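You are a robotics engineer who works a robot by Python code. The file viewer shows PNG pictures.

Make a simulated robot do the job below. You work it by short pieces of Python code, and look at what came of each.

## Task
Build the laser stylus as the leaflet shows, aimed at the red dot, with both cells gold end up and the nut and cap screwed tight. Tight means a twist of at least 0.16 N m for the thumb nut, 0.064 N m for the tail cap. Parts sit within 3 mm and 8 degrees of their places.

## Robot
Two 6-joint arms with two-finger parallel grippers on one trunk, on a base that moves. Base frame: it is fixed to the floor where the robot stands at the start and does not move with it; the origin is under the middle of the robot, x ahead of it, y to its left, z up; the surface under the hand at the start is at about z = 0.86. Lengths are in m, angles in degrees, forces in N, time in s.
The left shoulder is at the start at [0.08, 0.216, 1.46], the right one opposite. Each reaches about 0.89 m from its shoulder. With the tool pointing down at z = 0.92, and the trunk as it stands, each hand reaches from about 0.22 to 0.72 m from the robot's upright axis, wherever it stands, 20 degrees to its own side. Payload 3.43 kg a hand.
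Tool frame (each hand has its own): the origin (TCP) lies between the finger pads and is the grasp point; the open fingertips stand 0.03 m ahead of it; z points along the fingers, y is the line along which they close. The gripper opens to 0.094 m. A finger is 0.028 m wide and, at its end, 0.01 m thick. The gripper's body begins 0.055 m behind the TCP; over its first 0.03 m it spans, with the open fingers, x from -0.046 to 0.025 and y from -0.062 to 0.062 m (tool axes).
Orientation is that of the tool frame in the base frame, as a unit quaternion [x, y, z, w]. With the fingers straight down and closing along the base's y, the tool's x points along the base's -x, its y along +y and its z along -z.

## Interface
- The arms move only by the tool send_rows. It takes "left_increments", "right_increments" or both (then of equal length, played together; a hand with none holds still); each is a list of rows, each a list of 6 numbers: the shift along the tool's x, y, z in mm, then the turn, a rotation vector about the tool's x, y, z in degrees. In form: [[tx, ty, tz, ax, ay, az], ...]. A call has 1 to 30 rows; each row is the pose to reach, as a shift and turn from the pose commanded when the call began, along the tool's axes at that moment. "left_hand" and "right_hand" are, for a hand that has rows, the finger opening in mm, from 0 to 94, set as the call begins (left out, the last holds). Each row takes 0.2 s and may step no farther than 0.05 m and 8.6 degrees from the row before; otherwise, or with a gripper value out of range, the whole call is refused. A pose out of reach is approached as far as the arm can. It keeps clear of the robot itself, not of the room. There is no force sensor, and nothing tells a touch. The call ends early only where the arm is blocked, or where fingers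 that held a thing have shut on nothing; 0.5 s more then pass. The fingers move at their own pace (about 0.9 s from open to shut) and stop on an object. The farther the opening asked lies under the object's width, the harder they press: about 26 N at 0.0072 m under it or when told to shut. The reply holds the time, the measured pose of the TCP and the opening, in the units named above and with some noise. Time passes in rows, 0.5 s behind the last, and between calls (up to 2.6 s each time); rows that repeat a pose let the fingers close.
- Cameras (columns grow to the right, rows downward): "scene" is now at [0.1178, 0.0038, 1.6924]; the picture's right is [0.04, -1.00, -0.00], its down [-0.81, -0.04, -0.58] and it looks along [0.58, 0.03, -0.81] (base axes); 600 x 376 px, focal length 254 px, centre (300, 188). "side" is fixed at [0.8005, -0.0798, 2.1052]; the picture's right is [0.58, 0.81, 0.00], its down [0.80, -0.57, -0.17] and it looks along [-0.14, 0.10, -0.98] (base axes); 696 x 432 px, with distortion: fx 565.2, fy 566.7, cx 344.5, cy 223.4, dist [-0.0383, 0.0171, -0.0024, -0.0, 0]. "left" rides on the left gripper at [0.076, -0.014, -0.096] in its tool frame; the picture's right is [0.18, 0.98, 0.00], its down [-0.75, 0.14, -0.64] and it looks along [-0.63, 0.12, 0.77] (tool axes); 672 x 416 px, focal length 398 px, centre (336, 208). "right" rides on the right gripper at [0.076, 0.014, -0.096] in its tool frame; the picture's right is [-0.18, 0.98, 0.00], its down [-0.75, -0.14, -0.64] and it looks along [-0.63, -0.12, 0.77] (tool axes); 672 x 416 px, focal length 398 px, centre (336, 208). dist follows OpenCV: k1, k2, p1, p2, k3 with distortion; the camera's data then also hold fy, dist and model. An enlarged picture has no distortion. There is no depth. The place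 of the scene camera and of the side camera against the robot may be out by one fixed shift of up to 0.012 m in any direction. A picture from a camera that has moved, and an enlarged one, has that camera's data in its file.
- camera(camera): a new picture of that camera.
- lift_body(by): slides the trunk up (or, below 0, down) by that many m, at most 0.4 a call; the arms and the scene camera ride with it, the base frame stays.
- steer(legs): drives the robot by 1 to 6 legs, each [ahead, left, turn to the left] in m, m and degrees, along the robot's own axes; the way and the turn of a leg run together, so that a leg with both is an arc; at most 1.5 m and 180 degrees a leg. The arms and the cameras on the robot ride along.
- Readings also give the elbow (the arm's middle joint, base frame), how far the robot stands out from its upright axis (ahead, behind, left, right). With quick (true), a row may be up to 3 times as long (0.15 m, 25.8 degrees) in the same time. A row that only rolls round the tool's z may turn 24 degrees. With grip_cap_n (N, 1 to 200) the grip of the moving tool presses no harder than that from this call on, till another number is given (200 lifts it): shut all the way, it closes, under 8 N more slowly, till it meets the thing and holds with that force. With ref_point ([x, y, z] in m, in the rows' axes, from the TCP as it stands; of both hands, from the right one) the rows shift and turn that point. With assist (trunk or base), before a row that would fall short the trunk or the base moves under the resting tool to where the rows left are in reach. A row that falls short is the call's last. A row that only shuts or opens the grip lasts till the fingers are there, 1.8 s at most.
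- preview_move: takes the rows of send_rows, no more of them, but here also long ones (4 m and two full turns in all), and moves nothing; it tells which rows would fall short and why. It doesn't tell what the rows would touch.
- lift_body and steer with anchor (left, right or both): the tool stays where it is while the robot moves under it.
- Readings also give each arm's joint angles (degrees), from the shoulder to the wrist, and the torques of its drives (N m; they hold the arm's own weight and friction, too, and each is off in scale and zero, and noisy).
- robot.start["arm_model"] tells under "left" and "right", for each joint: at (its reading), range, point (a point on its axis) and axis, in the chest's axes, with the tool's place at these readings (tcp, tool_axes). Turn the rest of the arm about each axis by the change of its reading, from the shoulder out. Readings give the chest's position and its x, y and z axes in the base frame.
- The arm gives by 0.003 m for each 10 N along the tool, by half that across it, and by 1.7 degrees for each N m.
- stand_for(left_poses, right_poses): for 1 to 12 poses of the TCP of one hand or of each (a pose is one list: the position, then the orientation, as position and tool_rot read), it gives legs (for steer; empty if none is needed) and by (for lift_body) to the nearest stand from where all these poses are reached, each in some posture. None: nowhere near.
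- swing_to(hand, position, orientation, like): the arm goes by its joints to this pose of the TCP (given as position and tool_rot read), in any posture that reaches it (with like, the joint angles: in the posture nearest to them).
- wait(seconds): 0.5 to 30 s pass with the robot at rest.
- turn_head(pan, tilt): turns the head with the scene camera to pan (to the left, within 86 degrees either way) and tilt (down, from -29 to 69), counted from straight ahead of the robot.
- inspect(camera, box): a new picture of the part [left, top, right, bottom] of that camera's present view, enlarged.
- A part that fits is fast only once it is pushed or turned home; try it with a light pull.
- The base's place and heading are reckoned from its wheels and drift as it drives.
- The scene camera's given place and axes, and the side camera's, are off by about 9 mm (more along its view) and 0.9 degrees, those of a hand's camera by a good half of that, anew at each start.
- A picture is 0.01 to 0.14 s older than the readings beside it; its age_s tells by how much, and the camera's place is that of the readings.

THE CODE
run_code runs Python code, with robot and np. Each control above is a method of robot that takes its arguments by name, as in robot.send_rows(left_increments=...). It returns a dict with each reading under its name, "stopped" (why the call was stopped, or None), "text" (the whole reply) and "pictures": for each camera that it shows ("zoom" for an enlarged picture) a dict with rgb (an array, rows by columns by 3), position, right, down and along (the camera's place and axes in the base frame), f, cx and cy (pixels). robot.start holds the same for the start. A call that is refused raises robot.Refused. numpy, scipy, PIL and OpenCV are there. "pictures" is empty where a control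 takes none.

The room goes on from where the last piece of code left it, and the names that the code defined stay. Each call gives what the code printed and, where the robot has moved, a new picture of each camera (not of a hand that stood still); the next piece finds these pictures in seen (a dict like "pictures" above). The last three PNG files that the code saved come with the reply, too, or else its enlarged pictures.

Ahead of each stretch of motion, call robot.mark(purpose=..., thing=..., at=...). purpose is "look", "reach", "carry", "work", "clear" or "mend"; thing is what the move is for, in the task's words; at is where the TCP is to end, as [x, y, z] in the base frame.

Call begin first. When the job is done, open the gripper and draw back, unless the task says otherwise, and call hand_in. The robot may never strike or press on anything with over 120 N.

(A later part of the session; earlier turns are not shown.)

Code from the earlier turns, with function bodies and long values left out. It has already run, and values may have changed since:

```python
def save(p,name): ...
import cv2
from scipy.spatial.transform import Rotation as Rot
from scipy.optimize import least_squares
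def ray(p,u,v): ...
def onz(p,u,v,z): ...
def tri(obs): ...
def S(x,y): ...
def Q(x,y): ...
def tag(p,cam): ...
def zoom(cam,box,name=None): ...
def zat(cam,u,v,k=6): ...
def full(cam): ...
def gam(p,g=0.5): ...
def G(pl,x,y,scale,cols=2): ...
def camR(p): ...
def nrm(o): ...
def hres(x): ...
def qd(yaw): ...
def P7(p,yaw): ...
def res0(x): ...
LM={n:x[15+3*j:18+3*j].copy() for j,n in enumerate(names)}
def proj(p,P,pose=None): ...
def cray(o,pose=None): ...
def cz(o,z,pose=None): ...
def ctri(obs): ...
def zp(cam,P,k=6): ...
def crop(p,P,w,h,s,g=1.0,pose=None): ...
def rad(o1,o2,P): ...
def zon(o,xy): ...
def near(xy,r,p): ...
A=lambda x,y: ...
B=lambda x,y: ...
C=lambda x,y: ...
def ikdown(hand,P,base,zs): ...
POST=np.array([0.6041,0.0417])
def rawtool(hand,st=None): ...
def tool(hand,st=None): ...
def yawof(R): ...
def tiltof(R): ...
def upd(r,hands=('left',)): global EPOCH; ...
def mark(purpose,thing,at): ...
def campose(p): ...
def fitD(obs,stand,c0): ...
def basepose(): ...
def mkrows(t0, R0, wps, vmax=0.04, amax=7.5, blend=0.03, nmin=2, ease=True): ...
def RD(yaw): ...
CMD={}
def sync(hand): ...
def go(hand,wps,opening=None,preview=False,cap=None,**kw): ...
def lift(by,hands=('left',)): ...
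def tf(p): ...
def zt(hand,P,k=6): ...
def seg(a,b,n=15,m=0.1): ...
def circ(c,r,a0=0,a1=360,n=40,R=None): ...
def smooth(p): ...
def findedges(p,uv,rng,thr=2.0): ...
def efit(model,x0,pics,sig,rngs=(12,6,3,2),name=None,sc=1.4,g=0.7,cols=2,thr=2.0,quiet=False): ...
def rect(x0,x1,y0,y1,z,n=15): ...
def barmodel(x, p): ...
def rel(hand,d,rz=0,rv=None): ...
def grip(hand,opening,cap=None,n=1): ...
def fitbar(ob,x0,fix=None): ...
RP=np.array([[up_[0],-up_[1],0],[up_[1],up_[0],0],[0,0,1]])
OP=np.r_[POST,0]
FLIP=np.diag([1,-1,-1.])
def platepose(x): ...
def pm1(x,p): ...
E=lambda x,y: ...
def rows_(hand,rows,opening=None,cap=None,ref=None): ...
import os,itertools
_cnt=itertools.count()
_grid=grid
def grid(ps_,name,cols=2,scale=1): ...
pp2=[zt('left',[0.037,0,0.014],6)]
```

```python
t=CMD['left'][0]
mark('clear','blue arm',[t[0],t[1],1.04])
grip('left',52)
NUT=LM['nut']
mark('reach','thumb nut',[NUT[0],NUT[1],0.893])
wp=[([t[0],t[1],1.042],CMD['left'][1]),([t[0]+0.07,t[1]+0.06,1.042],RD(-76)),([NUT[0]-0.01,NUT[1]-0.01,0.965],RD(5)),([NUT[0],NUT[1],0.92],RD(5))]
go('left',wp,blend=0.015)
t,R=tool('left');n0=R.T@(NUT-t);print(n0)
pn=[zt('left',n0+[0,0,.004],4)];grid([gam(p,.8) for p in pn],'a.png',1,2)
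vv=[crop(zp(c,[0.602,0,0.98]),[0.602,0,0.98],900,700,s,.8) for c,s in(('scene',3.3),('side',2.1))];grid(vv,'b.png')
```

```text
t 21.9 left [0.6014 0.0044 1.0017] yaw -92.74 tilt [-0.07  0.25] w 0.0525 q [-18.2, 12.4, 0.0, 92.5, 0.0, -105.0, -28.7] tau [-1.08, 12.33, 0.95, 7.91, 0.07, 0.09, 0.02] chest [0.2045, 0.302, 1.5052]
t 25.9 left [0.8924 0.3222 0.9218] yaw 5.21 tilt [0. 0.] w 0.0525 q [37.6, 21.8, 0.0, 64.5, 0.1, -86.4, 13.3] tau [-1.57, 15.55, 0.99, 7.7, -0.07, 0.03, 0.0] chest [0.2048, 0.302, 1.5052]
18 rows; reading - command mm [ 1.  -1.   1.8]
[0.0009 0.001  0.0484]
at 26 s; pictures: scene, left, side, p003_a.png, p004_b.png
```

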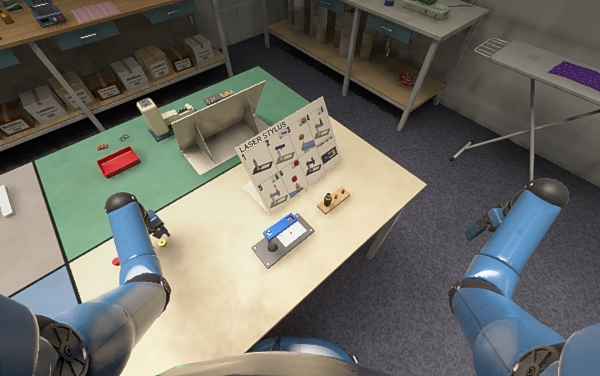

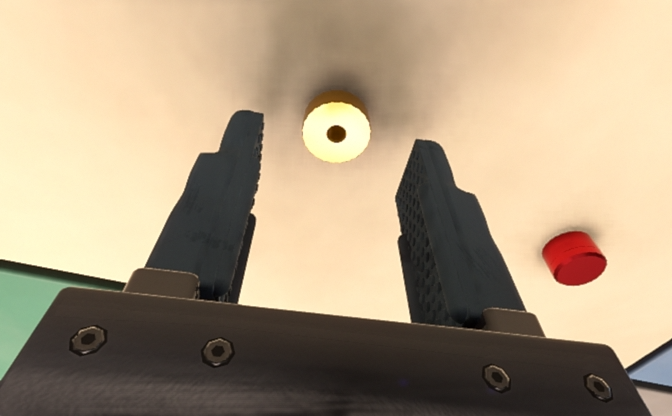

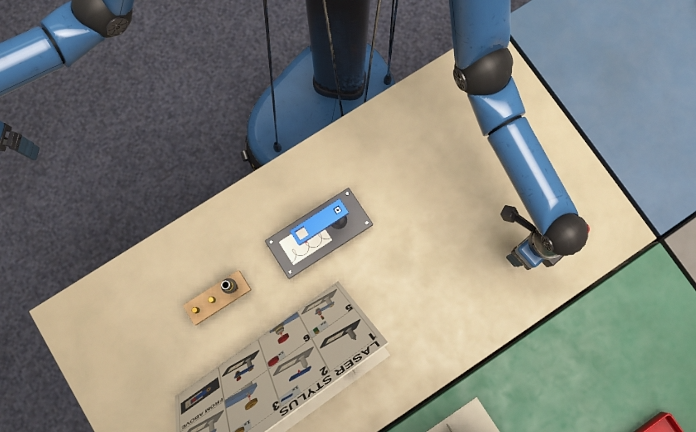

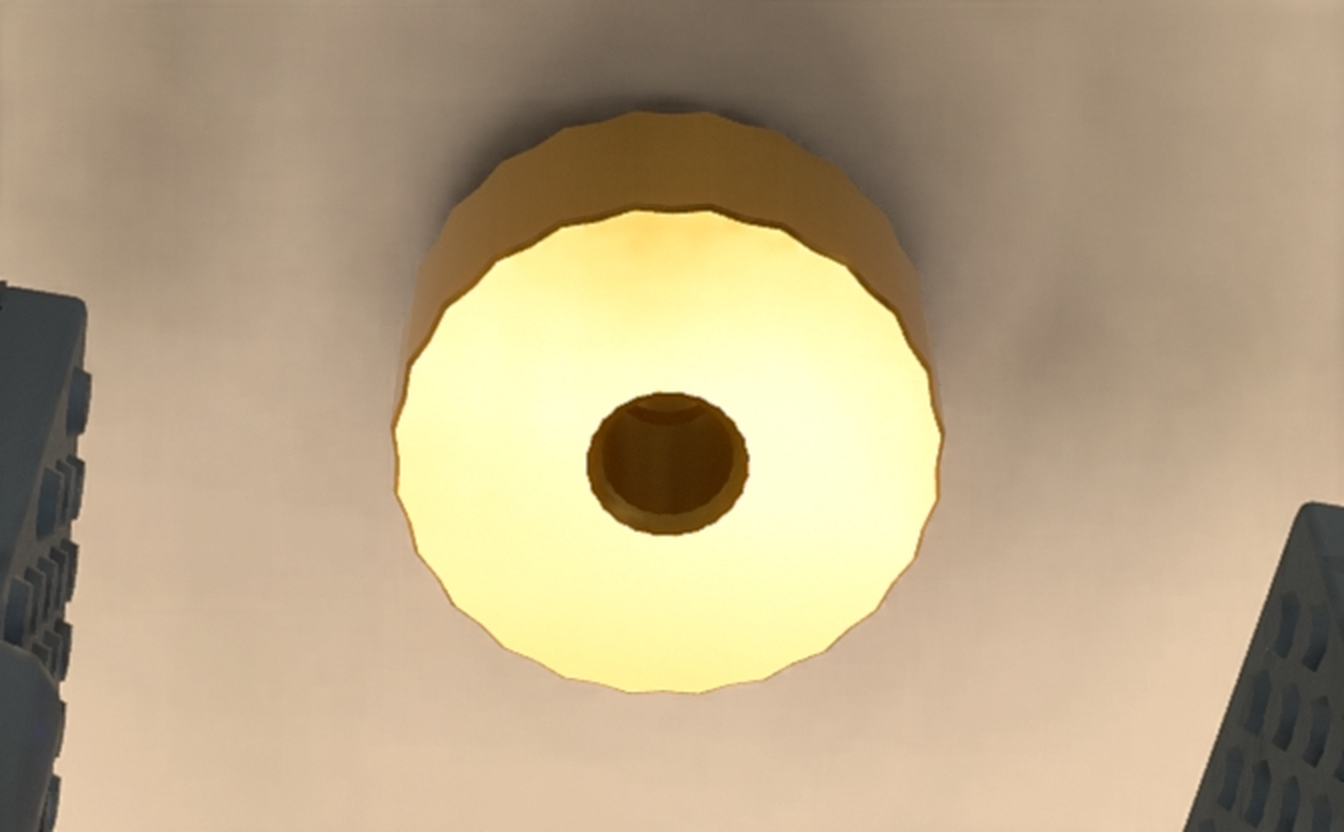

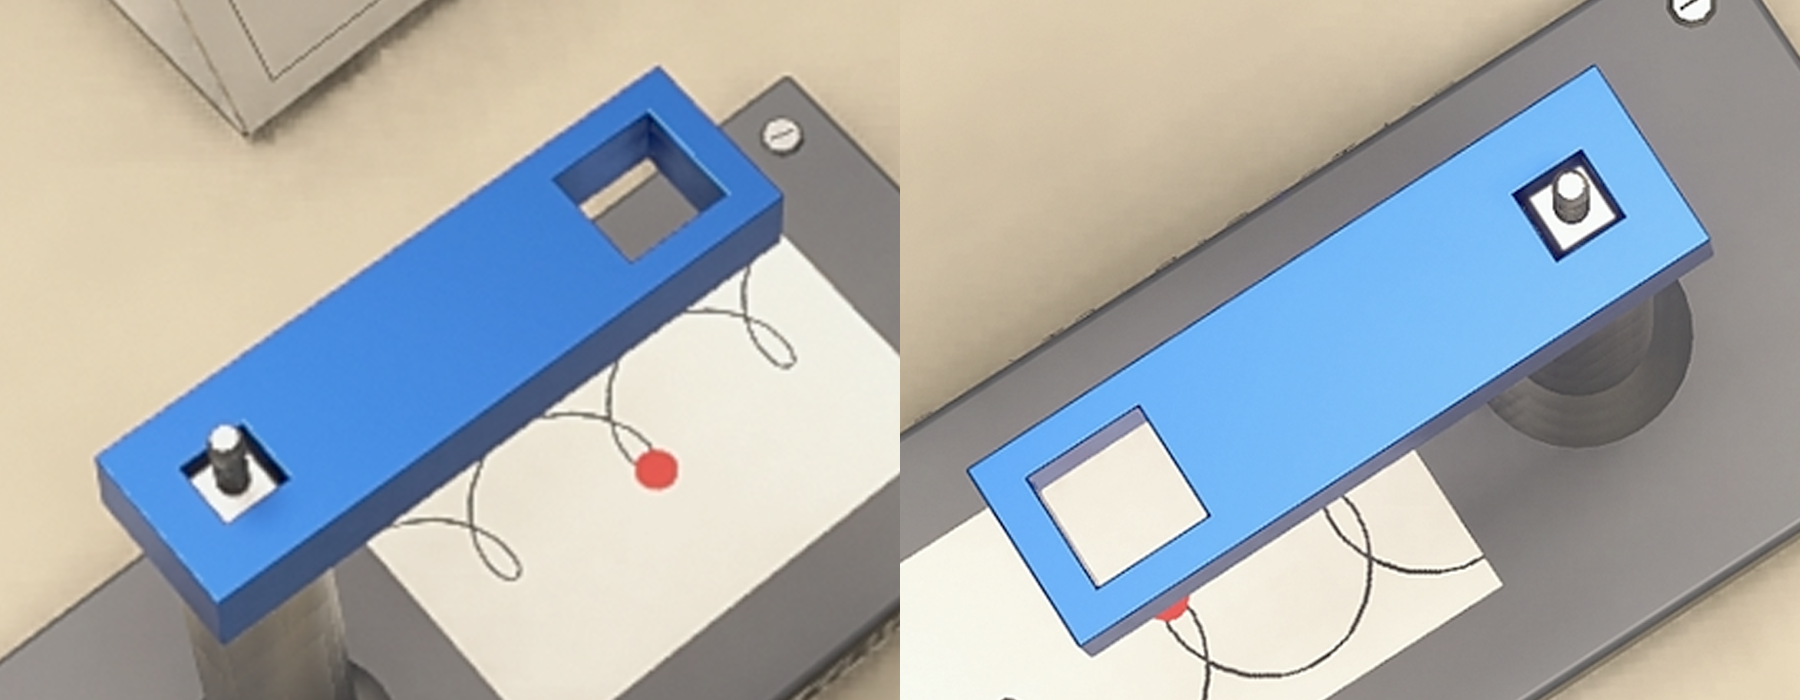

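```python
for z in(0.985,0.981):print(RP.T@(np.mean([cz(G(vv,*xy,1),z) for xy in((1027,479),(1141,405),(1211,516),(1098,590))],0)-OP))
print(RP.T@(np.mean([cz(G(vv,*xy,1),0.985) for xy in((1511,195),(1582,149),(1627,217),(1556,263))],0)-OP))
def nutm(x,p): return [circ(x[:3],x[3],70,270,96),circ(x[:3],x[4],0,350,36),circ(x[:3]+[0,0,x[5]],x[3],-65,45,48)]
n0=cz(G(pn,668,463,2,1),0.0484)
xn=efit(nutm,np.r_[n0,.01384,.0041,.012],pn,[.003,.003,.003,.00002,.0005,.002],rngs=(8,4,3),name='a.png',sc=1.5)
# knurl tips, taken as radius 14
tips=[(390,431),(396,492),(416,553),(455,607),(505,650),(566,679),(630,693),(699,694),(765,680),(826,652),(878,610),(917,557),(939,496),(945,436)]
s=least_squares(lambda x:[np.linalg.norm(cz(G(pn,*xy,2,1),x[2])[:2]-x[:2])*1000-14 for xy in tips],n0,x_scale=.001);print(s.x,s.fun.round(2))
```

```text
[-0.0853 -0.0008  0.985 ]
[-0.0852 -0.0001  0.981 ]
[-0.0004  0.      0.985 ]
n 180 mad px 0.50 
 x*1000 [-0.9   0.98 50.18 13.84  4.14 11.81] 
 sd [0.16 0.03 0.28 0.02 0.02 0.12]
[0.0003 0.0007 0.0481] [ 0.07 -0.07 -0.   -0.03  0.04  0.01 -0.03 -0.01  0.01  0.03  0.01  0.   -0.05  0.02]
at 26 s; pictures: p005_a.png
```

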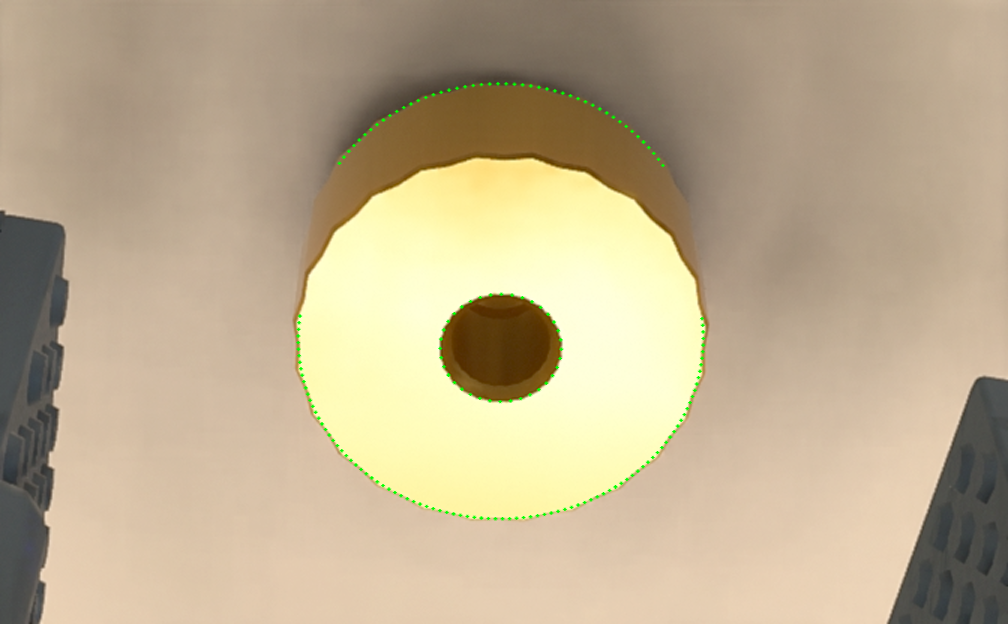

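```python
go('left',[rel('left',[0.0002,0.0007,0.0287])],vmax=0.02)
pn=[zt('left',[0,0,.024],4)]
k_=(0.0481+0.0947-0.0002)/(0.05018+0.0947)
NP=xn[3:]*k_;print(NP)
xn2=efit(nutm,np.r_[0,0,.0195,NP],pn,[.003,.003,.003,.00001,.00001,.0001],rngs=(16,8,4,3),name='a.png',sc=2)
```

```text
t 27.0 left [0.8895 0.3234 0.8926] yaw 5.09 tilt [0. 0.] w 0.0525 q [37.7, 22.8, 0.0, 57.6, 0.1, -80.4, 13.1] tau [-1.03, 16.24, 0.82, 7.34, 0.05, 0.05, -0.01] chest [0.2044, 0.302, 1.5052]
4 rows; reading - command mm [-1.7 -0.5  1.3]
[0.0136 0.0041 0.0116]
n 180 mad px 0.52 
 x*1000 [-0.64 -0.69 18.48 13.62  4.08 11.47] 
 sd [0.11 0.02 0.15 0.01 0.01 0.08]
at 27 s; pictures: scene, left, side, p006_a.png
```

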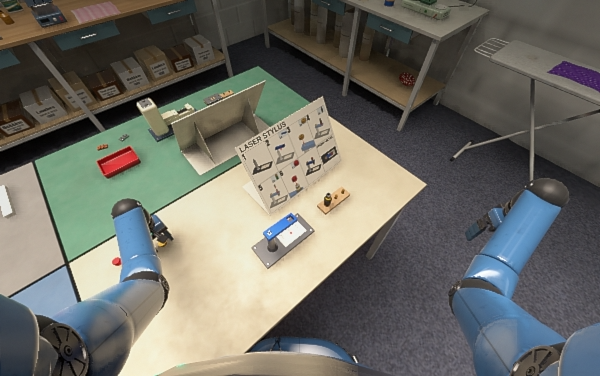

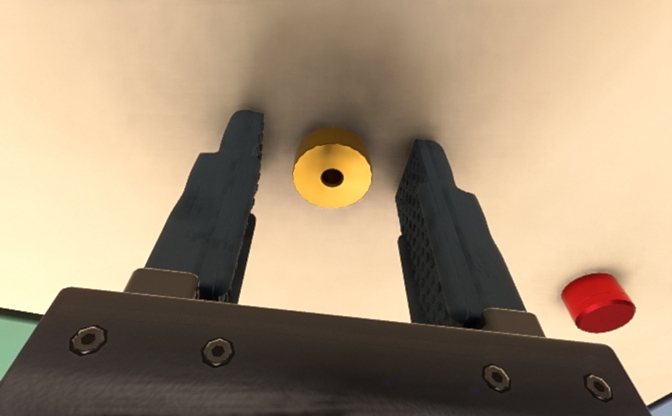

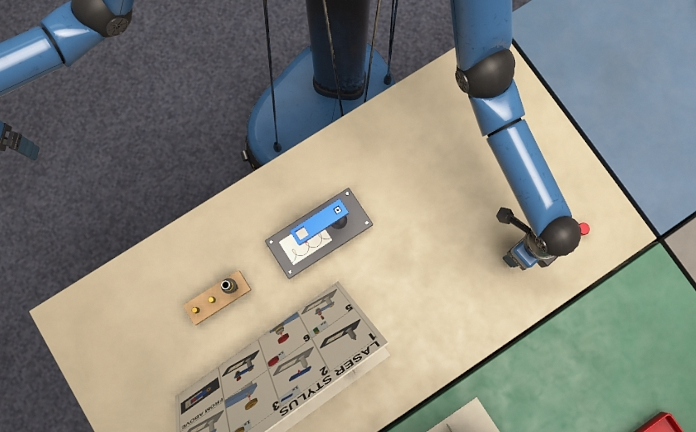

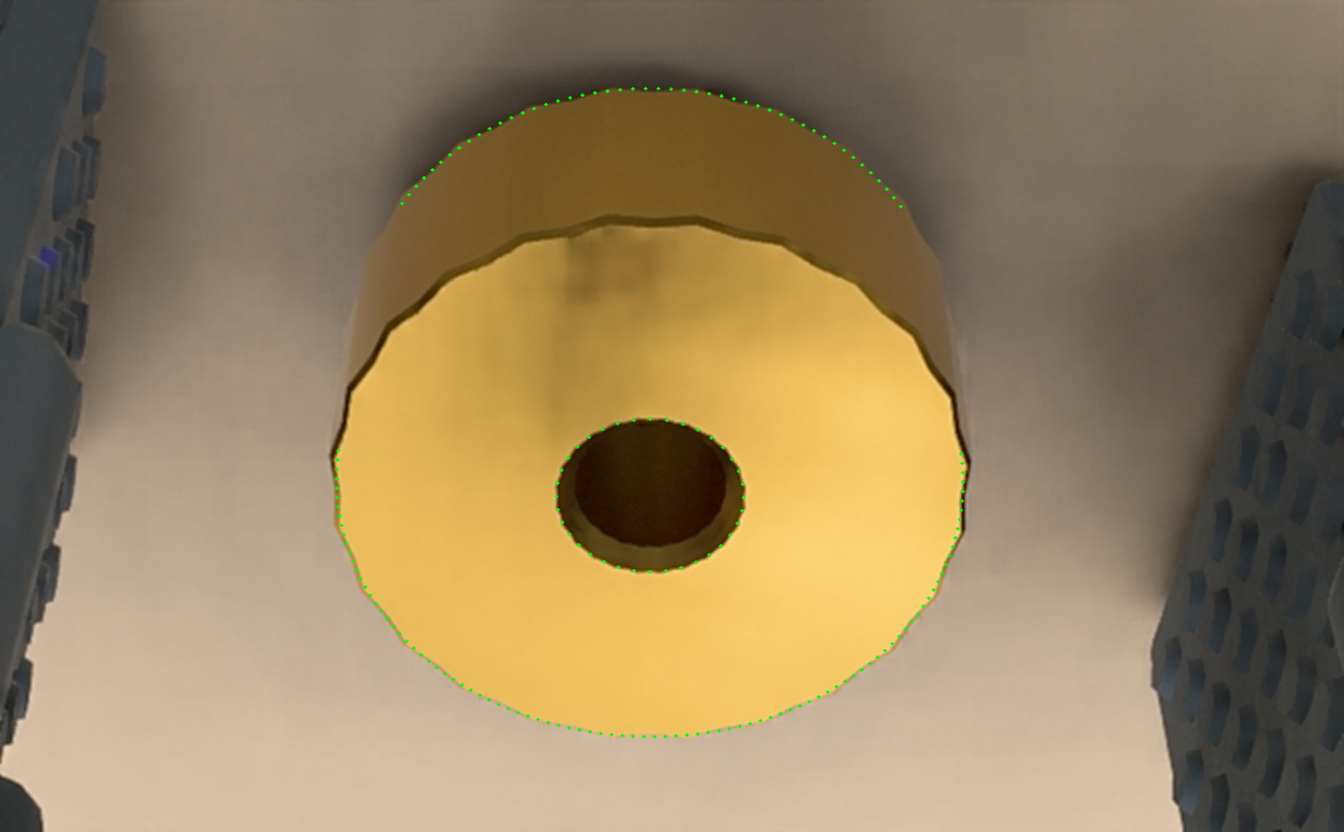

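```python
tips=[(330,458),(335,525),(362,588),(405,644),(462,688),(533,720),(609,737),(689,738),(766,723),(837,692),(894,649),(939,594),(965,532),(971,464)]
s=least_squares(lambda x:[np.linalg.norm(cz(G(pn,*xy,2,1),x[2])[:2]-x[:2])*1000-14 for xy in tips],xn2[:3],x_scale=.001);print(s.x,s.fun.round(2))
dx=float(np.clip(s.x[0]*1000,-1,0))
rows_('left',[[dx,-.5,0,0,0,0]]*3,opening=0)
pn=[zt('left',[0,0,.024],4)]
def nutm2(x,p): return [circ(x[:3],x[3],120,240,64),circ(x[:3],x[4],0,350,36),circ(x[:3]+[0,0,x[5]],x[3],-55,45,48)]
xn3=efit(nutm2,np.r_[0,0,xn2[2:]],pn,[.003,.003,.003,.00001,.00001,.00002],rngs=(16,8,4,3),name='a.png',sc=1.5)
```

```text
[-0.0008 -0.0006  0.0189] [ 0.04  0.04 -0.05 -0.02 -0.02 -0.03  0.    0.02  0.04  0.03 -0.01  0.   -0.01 -0.03]
t 28.3 left [0.8905 0.3215 0.894 ] yaw 5.09 tilt [0. 0.] w 0.0264 q [37.6, 23.1, 0.0, 57.2, 0.0, -80.3, 13.3] tau [-1.39, 15.59, 0.96, 7.3, 0.06, 0.05, 0.04] chest [0.2045, 0.3021, 1.5052]
reading - command mm [-1.5 -2.   2.7]
n 143 mad px 0.49 
 x*1000 [ 0.56  0.09 18.77 13.62  4.08 11.47] 
 sd [0.08 0.02 0.12 0.01 0.01 0.02]
at 28 s; pictures: scene, left, side, p007_a.png
```

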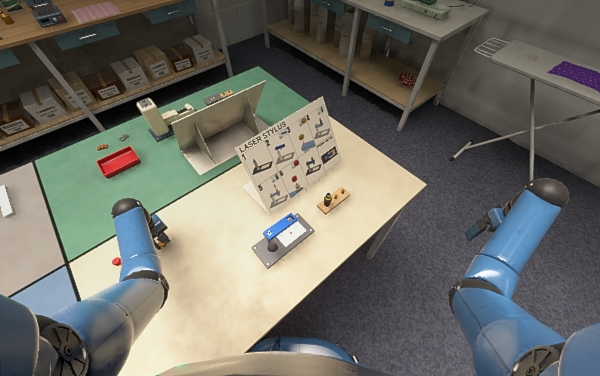

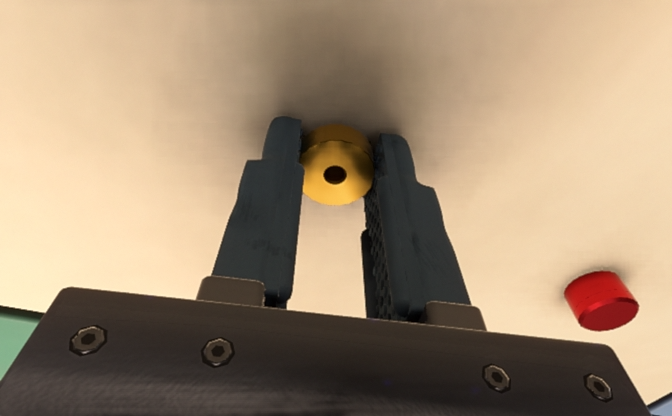

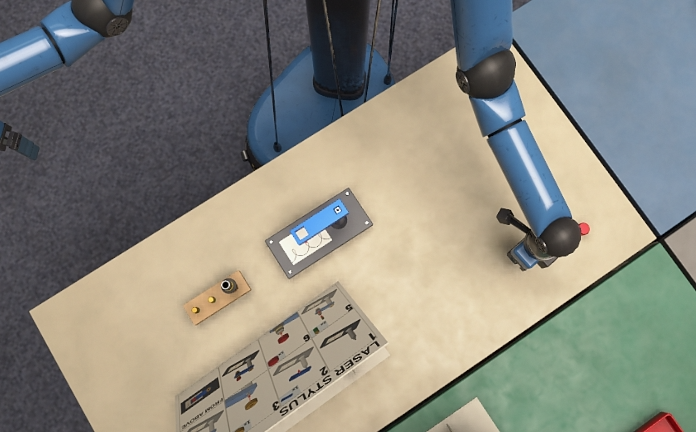

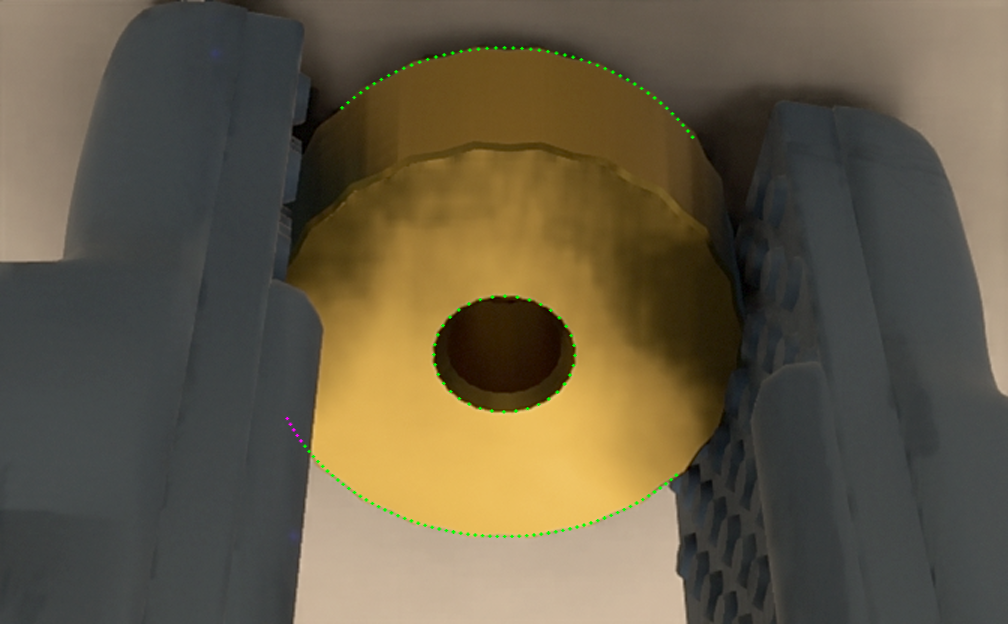

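```python
t=CMD['left'][0];Rn=RD(99)
mark('carry','thumb nut onto the stud',[*POST,1.022])
e=np.r_[POST,1.036]-0.02*Rn[:,0]
wp=[([t[0],t[1],0.935],CMD['left'][1]),([e[0]+0.05,e[1]+0.07,1.038],RD(80)),(e,Rn)]
go('left',wp,preview=True)
go('left',wp)
t,R=tool('left');s0=R.T@(LM['stud']-t);print(s0)
pq=[zt('left',s0+[0,0,.004],4),zt('left',[0,0,.024],4)];grid([gam(p,.8) for p in pq],'a.png',2,1.4)
xn4=efit(nutm2,xn3,pq[1:],[.003,.003,.003,.00001,.00001,.00002],rngs=(8,4,3))
```

```text
16 every row is in reach
t 32.1 left [0.6011 0.0612 1.0386] yaw 98.85 tilt [0.15 0.17] w 0.0264 q [-14.8, 5.9, 0.0, 107.7, -0.2, -113.6, 159.4] tau [-1.24, 11.35, 1.04, 7.53, -0.01, -0.05, -0.02] chest [0.2046, 0.3021, 1.5052]
16 rows; reading - command mm [ 0.2 -0.2  2.6]
[0.0198 0.0002 0.0393]
n 145 mad px 0.60 
 x*1000 [ 0.43  0.13 19.02 13.62  4.14 11.47] 
 sd [0.09 0.02 0.13 0.01 0.02 0.02]
at 32 s; pictures: scene, left, side, p008_a.png
```

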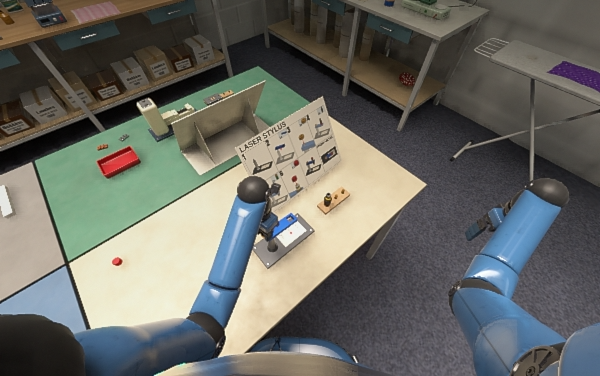

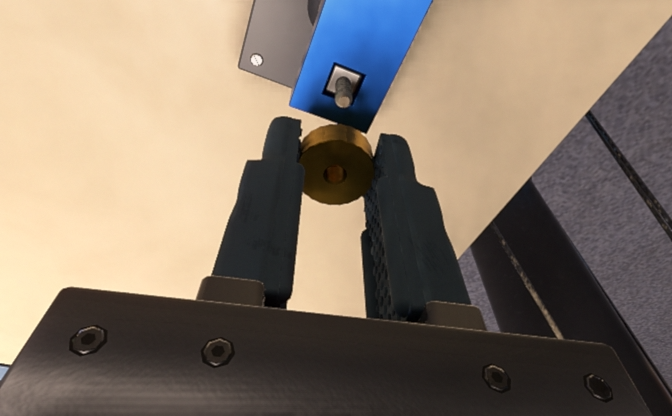

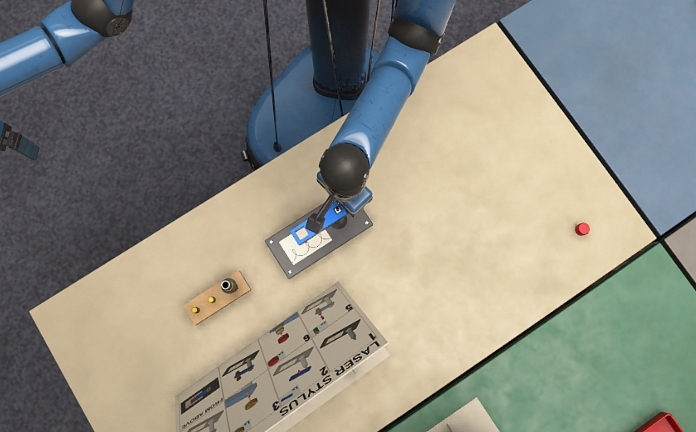

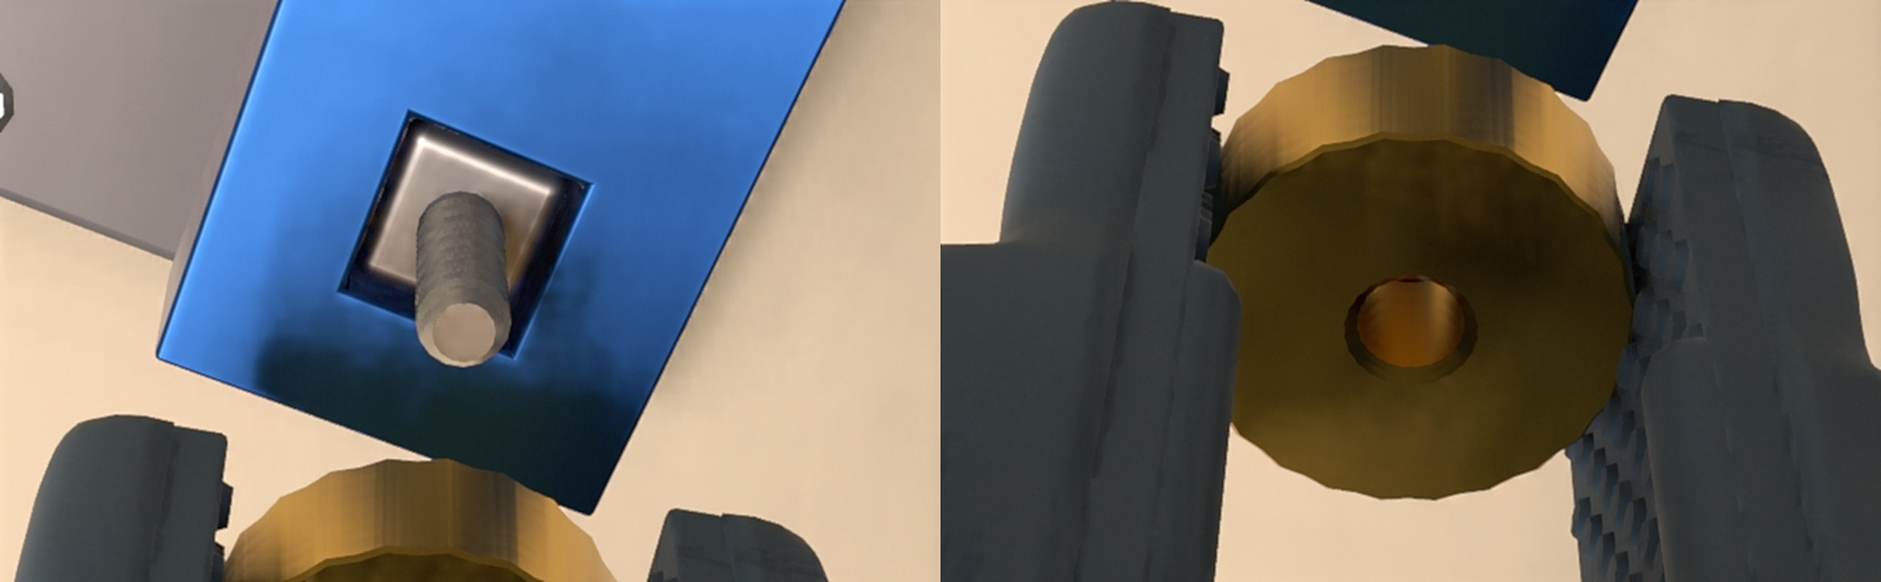

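```python
def fitpts(pts,x0,sig,px=0.7,show=True):
    # pts: (point in plate axes from origin, obs); x: origin in tool frame + rotvec (pre-multiplying FLIP)
    x0=np.array(x0,float);sig=np.array(sig);Rb=Rot.from_rotvec(x0[3:6])
    def ps_(z): return x0[:3]+z[:3]*sig[:3],(Rot.from_rotvec(z[3:6]*sig[3:6])*Rb)
    def f(z):
        o,R=ps_(z);R=R.as_matrix()@FLIP
        return np.concatenate([z]+[(proj(q[0],o+R@np.array(P))-q[1:])/px for P,q in pts])
    s=least_squares(f,np.zeros(6));o,R=ps_(s.x)
    if show:print('origin mm',(o*1000).round(2),'sd',(np.sqrt(np.diag(np.linalg.inv(s.jac.T@s.jac)))*sig*1000).round(2),'axis',R.as_matrix()[:,2],'res',(s.fun[6:]*px).round(1))
    return np.r_[o,R.as_rotvec()]
def guess(hand,P):
    t,R=tool(hand);return np.r_[R.T@(np.array(P)-t),Rot.from_matrix(R.T@RP@FLIP).as_rotvec()]
a=.00679;Gq=lambda x,y:G(pq,x,y,1.4)
x0=guess('left',[*POST,.985])
print(proj(pq[0],x0[:3]+np.array([[a,a,0],[a,-a,0],[-a,-a,0],[-a,a,0]])@platepose(x0)[1].T)*1.4)
xq=fitpts([((-a,-a,0),Gq(408,108)),((-a,a,0),Gq(596,183)),((a,a,0),Gq(516,360)),((a,-a,0),Gq(336,291)),((0,0,.014),Gq(464,332))],x0,[.003]*3+[.003,.003,.02])
def bm(x,p):
    o,R=x[:3],Rot.from_rotvec(x[3:6]).as_matrix()@RB
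    return [o+c@R.T for c in [seg((-.02,s_*x[6],-.0003),(.015,s_*x[6],-.0003),30,.02) for s_ in(-1,1)]+[seg((x[7],-.016,-.0003),(x[7],.003,-.0003)),circ((x[8],x[9],.014),.00202,0,350,30)]]
RB=platepose(xq)[1]
xq2=efit(bm,np.r_[xq[:3],0,0,0,.017,.016,0,0],pq[:1],[.002]*3+[.002,.002,.01,.00002,.0005,.0002,.0002],rngs=(4,3,2),name='a.png',sc=2)
```

```text
[[518.6633 346.1248]
 [339.8738 278.0281]
 [412.3135  96.0417]
 [599.1624 171.7436]]
origin mm [19.83 -0.06 51.27] sd [0.2  0.06 0.48 2.54 2.55 3.5 ] axis [0.007 0.006 1.   ] res [-0.7  0.3  0.4  0.9 -0.1 -0.1 -0.9  0.5  1.3 -1.5]
n 97 mad px 0.20 
 x*1000 [ 18.52  -0.11  52.61   0.62 -37.45   0.89  17.    15.41   0.05   0.15] 
 sd [0.28 0.05 0.21 2.27 9.86 2.35 0.02 0.29 0.22 0.05]
at 32 s; pictures: p009_a.png
```

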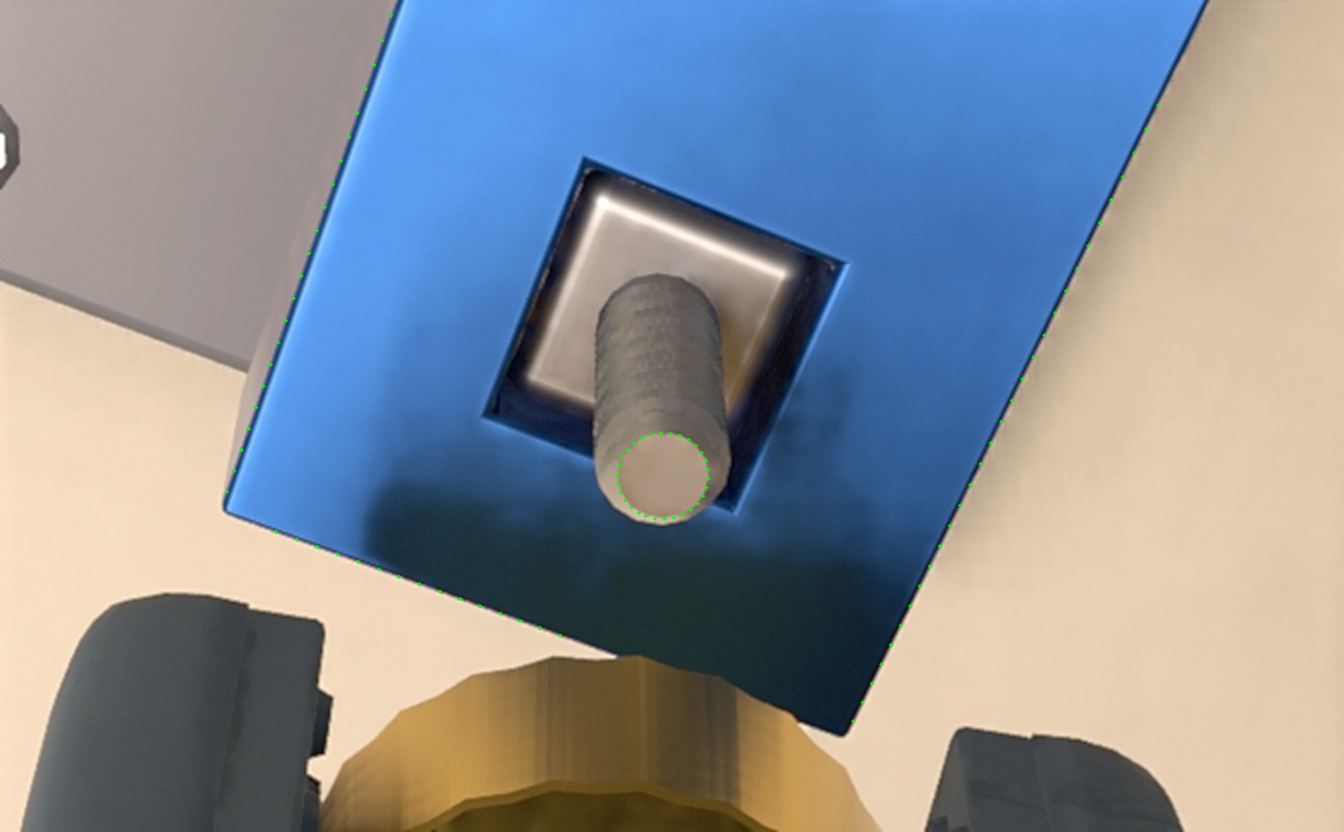

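```python
zs_=0.0382;STUD0=cz(Gq(464,332),zs_);CN0=[cz(Gq(408,108),zs_+.0138),cz(Gq(596,183),zs_+.0138)];print(STUD0,CN0)
scw=zat('left',257,60,6)
rows_('left',[[7,0,0,0,0,0],[15,-.1,0.5,0,0,0],[19,-.1,1.5,0,0,0],[19,-.1,4,0,0,0],[19,-.1,6,0,0,0]])
pq2=[zt('left',[0.008,0,.045],4)];grid([gam(p,.7) for p in pq2],'a.png',2,2)
```

```text
[ 0.0192 -0.0001  0.0382] [array([ 0.0276, -0.0053,  0.052 ]), array([0.0249, 0.008 , 0.052 ])]
t 33.4 left [0.6033 0.0407 1.0326] yaw 98.85 tilt [0.07 0.25] w 0.0264 q [-15.8, 8.5, 0.0, 103.2, -0.2, -111.9, 160.3] tau [-1.24, 11.12, 1.12, 7.72, 0.02, 0.17, 0.04] chest [0.2043, 0.3023, 1.5053]
reading - command mm [-0.7 -2.1  2.6]
at 33 s; pictures: scene, left, side, p010_a.png
```

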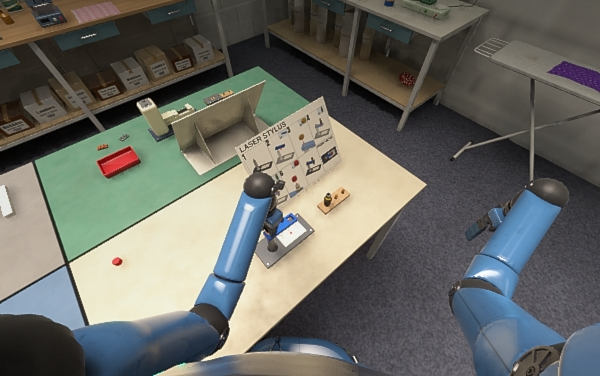

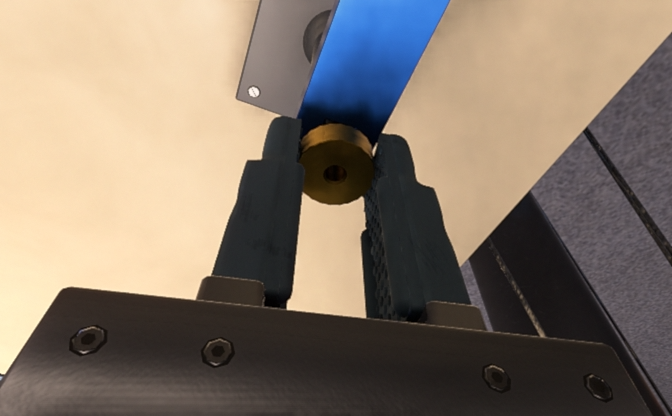

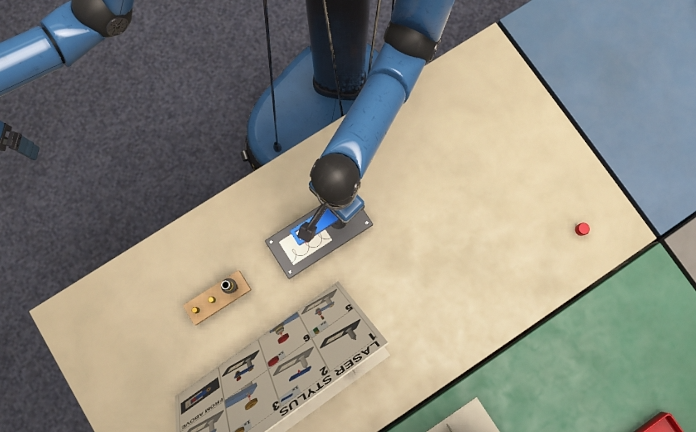

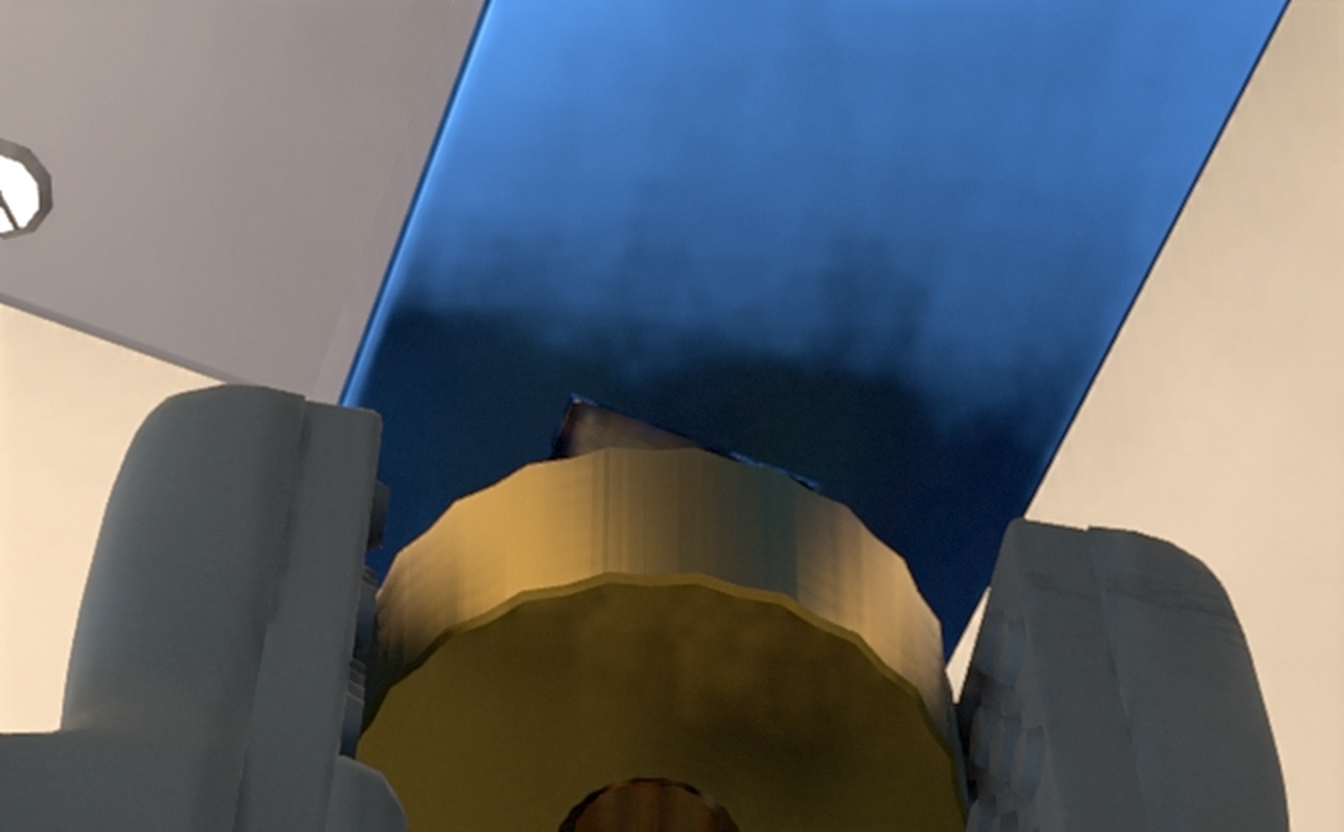

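```python
def bm2(x,p):
    o,R=x[:3],Rot.from_rotvec(xq2[3:6]).as_matrix()@RB
    return [o+c@R.T for c in [seg((-.03,s_*.017,-.0003),(-.012,s_*.017,-.0003),30,.02) for s_ in(-1,1)]]
xq3=efit(bm2,xq2[:3]-[.019,0,.006],pq2,[.0005,.002,.002],rngs=(10,5,3,2))
dz=xq3[2]-xq2[2];print(dz)
for d in(dz,-.006):print(cz(G(pq2,572,393,2,1),0.052+d)-CN0[0]+STUD0)
```

```text
n 47 mad px 0.00 
 x*1000 [-0.49  0.65 48.47] 
 sd [0.5  0.1  0.09]
-0.004137385839483726
[-0.0014  0.0003  0.0341]
[-0.0005  0.0002  0.0322]
at 33 s; pictures: none, as the robot has not moved
```

```python
def blob(p,uv,fn,r=60):
    im=p['rgb'].astype(float);m=fn(im).astype(np.uint8);m=cv2.morphologyEx(m,cv2.MORPH_CLOSE,np.ones((11,11),np.uint8))
    n,lab,stt,cen=cv2.connectedComponentsWithStats(m);ok=[i for i in range(1,n) if stt[i,4]>30]
    i=min(ok,key=lambda i:np.linalg.norm(cen[i]-uv));hull=cv2.convexHull(np.argwhere(lab==i)[:,::-1].astype(np.int32));M=cv2.moments(hull)
    return (p,M['m10']/M['m00']+.5,M['m01']/M['m00']+.5)
white=lambda im:im.min(-1)>235
o1=blob(tf(scw),[336,208],white);scw2=tf(zat('left',254,92,6));o2=blob(scw2,[336,208],white);print(o1[1:],o2[1:])
S1=cz(o1,zs_+.1265)
for d in(-.004,-.005,-.006,-.007):print(d,cz(o2,S1[2]+d)-S1,cz(G(pq2,572,393,2,1),0.052+d)-CN0[0])
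xq3=efit(bm2,xq2[:3]-[.019,0,.006],pq2,[.0005,.002,.002],rngs=(10,5,3,2),name='a.png',sc=2)
```

```text
(333.0772492625369, 209.74508357915437) (334.65750101091794, 208.9857797546839)
-0.004 [-0.0202 -0.0001 -0.004 ] [-0.0207  0.0004 -0.004 ]
-0.005 [-0.0198  0.     -0.005 ] [-0.0202  0.0004 -0.005 ]
-0.006 [-0.0193  0.0002 -0.006 ] [-0.0196  0.0003 -0.006 ]
-0.007 [-0.0188  0.0003 -0.007 ] [-0.0191  0.0002 -0.007 ]
n 47 mad px 0.00 
 x*1000 [-0.49  0.65 48.47] 
 sd [0.5  0.1  0.09]
at 33 s; pictures: p011_a.png
```

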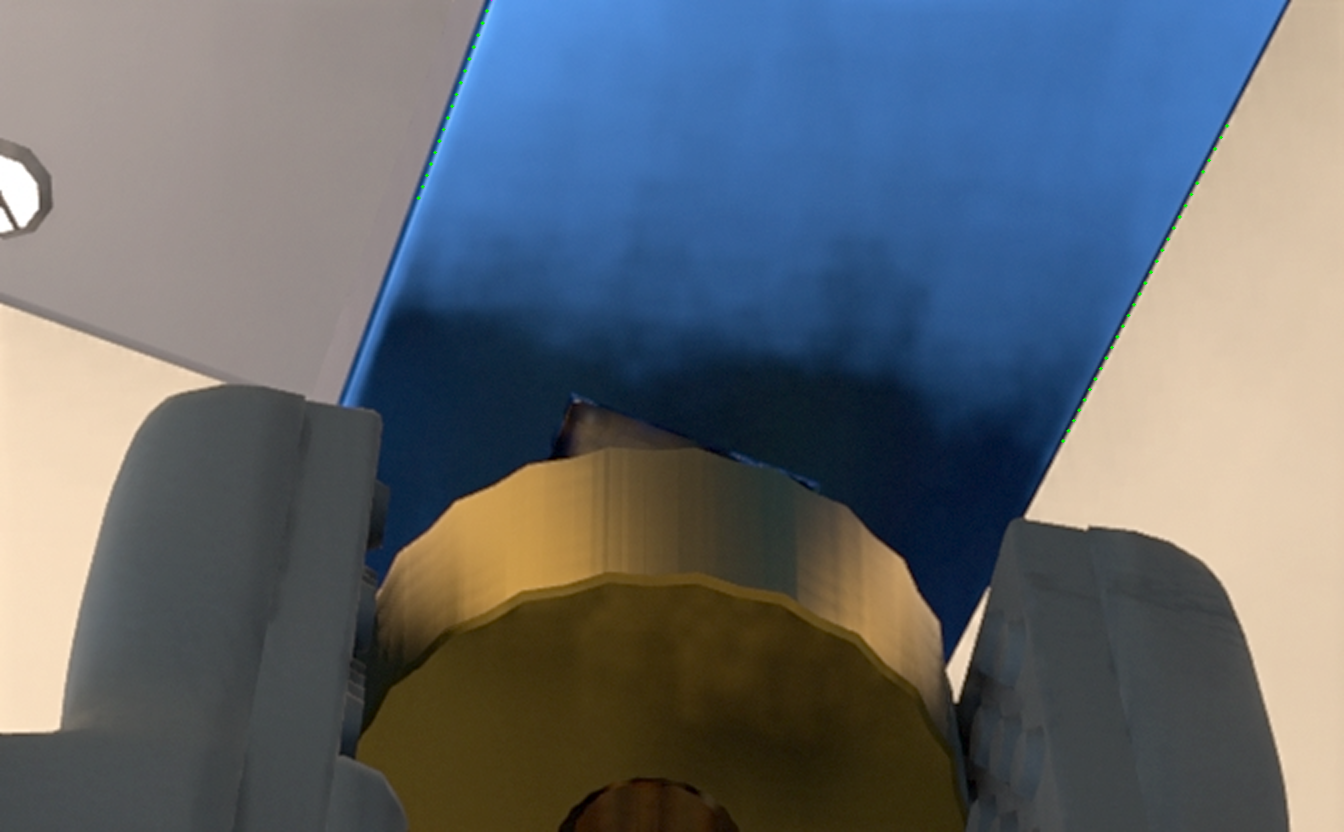

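```python
rows_('left',[[-.5,0,1.5,0,0,0],[-.6,0,3.5,0,0,0],[-.6,0,5.5,0,0,0]])
pq2=[zt('left',[0,0,.026],4)]
xn5=efit(nutm2,xn3,pq2,[.003,.003,.003,.00001,.00001,.00002],rngs=(8,4,3),name='a.png',sc=1.5)
o3=blob(tf(zat('left',254,94,6)),[336,208],white)
for d in(-.009,-.010,-.0115):print(d,cz(o3,S1[2]+d)-S1+STUD0)
```

```text
t 34.3 left [0.6038 0.0409 1.0267] yaw 98.94 tilt [-0.02  0.32] w 0.0264 q [-15.7, 8.2, 0.0, 102.5, -0.2, -110.9, 160.3] tau [-1.13, 13.19, 1.08, 7.84, 0.08, 0.65, 0.01] chest [0.2045, 0.3023, 1.5052]
reading - command mm [-0.1 -2.4  2.2]
n 141 mad px 0.53 
 x*1000 [ 0.57  0.09 18.85 13.62  4.13 11.47] 
 sd [0.09 0.02 0.13 0.01 0.02 0.02]
-0.009 [-0.0005 -0.0003  0.0292]
-0.01 [-0.     -0.0002  0.0282]
-0.0115 [0.0007 0.     0.0267]
at 34 s; pictures: scene, left, side, p012_a.png
```

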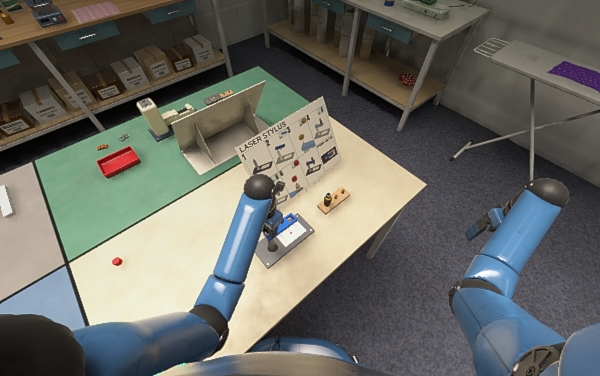

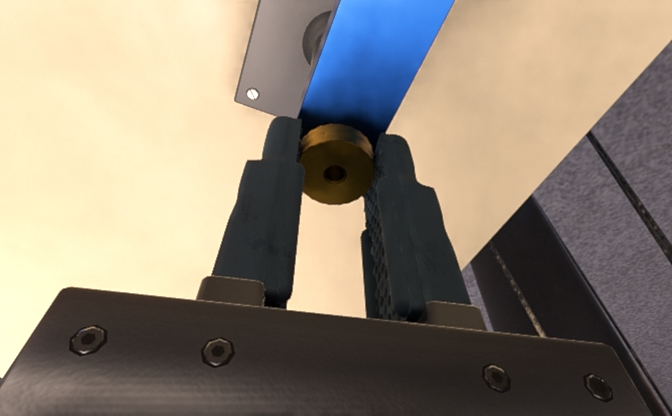

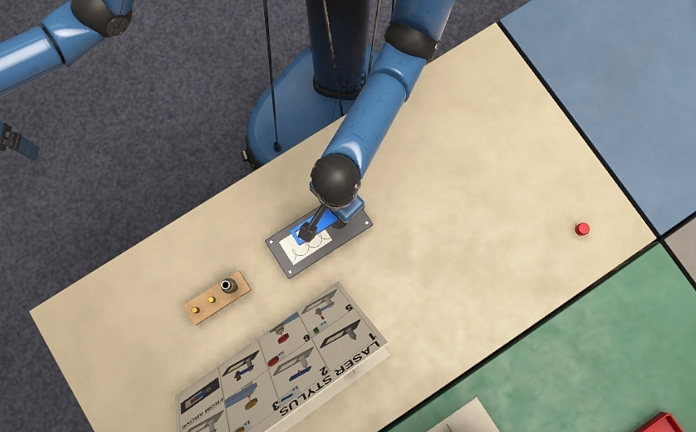

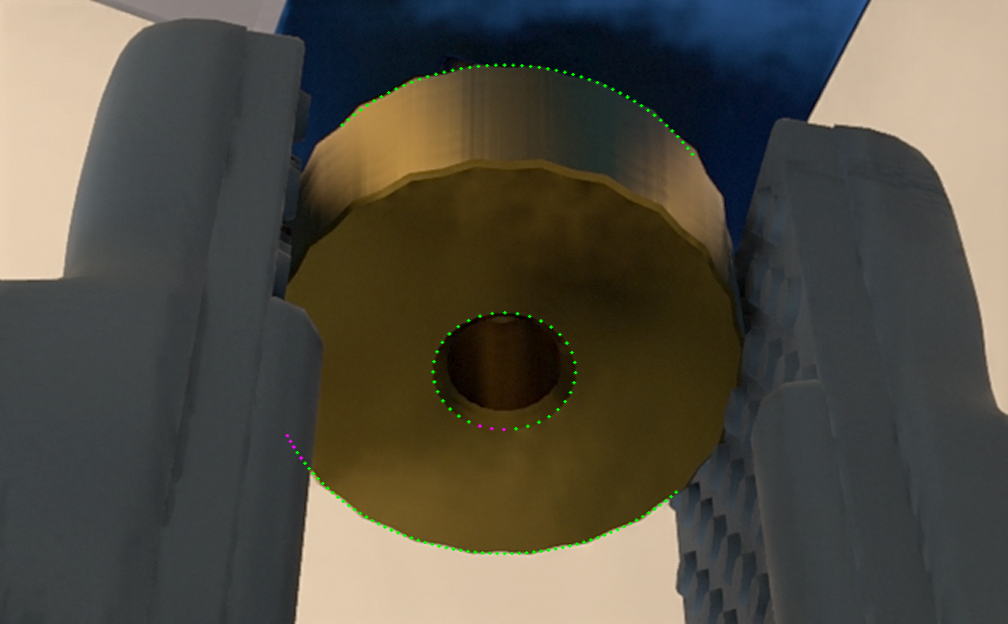

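```python
rows_('left',[[-.3,0,2,0,0,0],[-.3,0,4,0,0,0],[-.3,0,5.5,0,0,0]])
pq2=[zt('left',[0,0,.019],6)];grid([gam(p,.5) for p in pq2],'a.png',2,2)
o3=blob(tf(zat('left',254,94,6)),[336,208],white)
for d in(-.014,-.0155,-.017):print(d,cz(o3,S1[2]+d)-S1+STUD0)
```

```text
t 35.0 left [0.6039 0.0424 1.0225] yaw 98.94 tilt [0.06 0.25] w 0.0264 q [-15.7, 8.0, 0.0, 102.3, -0.2, -110.4, 160.3] tau [-1.05, 11.0, 0.99, 6.64, 0.08, 0.49, -0.02] chest [0.2045, 0.3023, 1.5053]
reading - command mm [-0.  -1.2  3.5]
-0.014 [ 0.0007 -0.0001  0.0242]
-0.0155 [0.0015 0.0001 0.0227]
-0.017 [0.0022 0.0003 0.0212]
at 35 s; pictures: scene, side, p013_a.png
```

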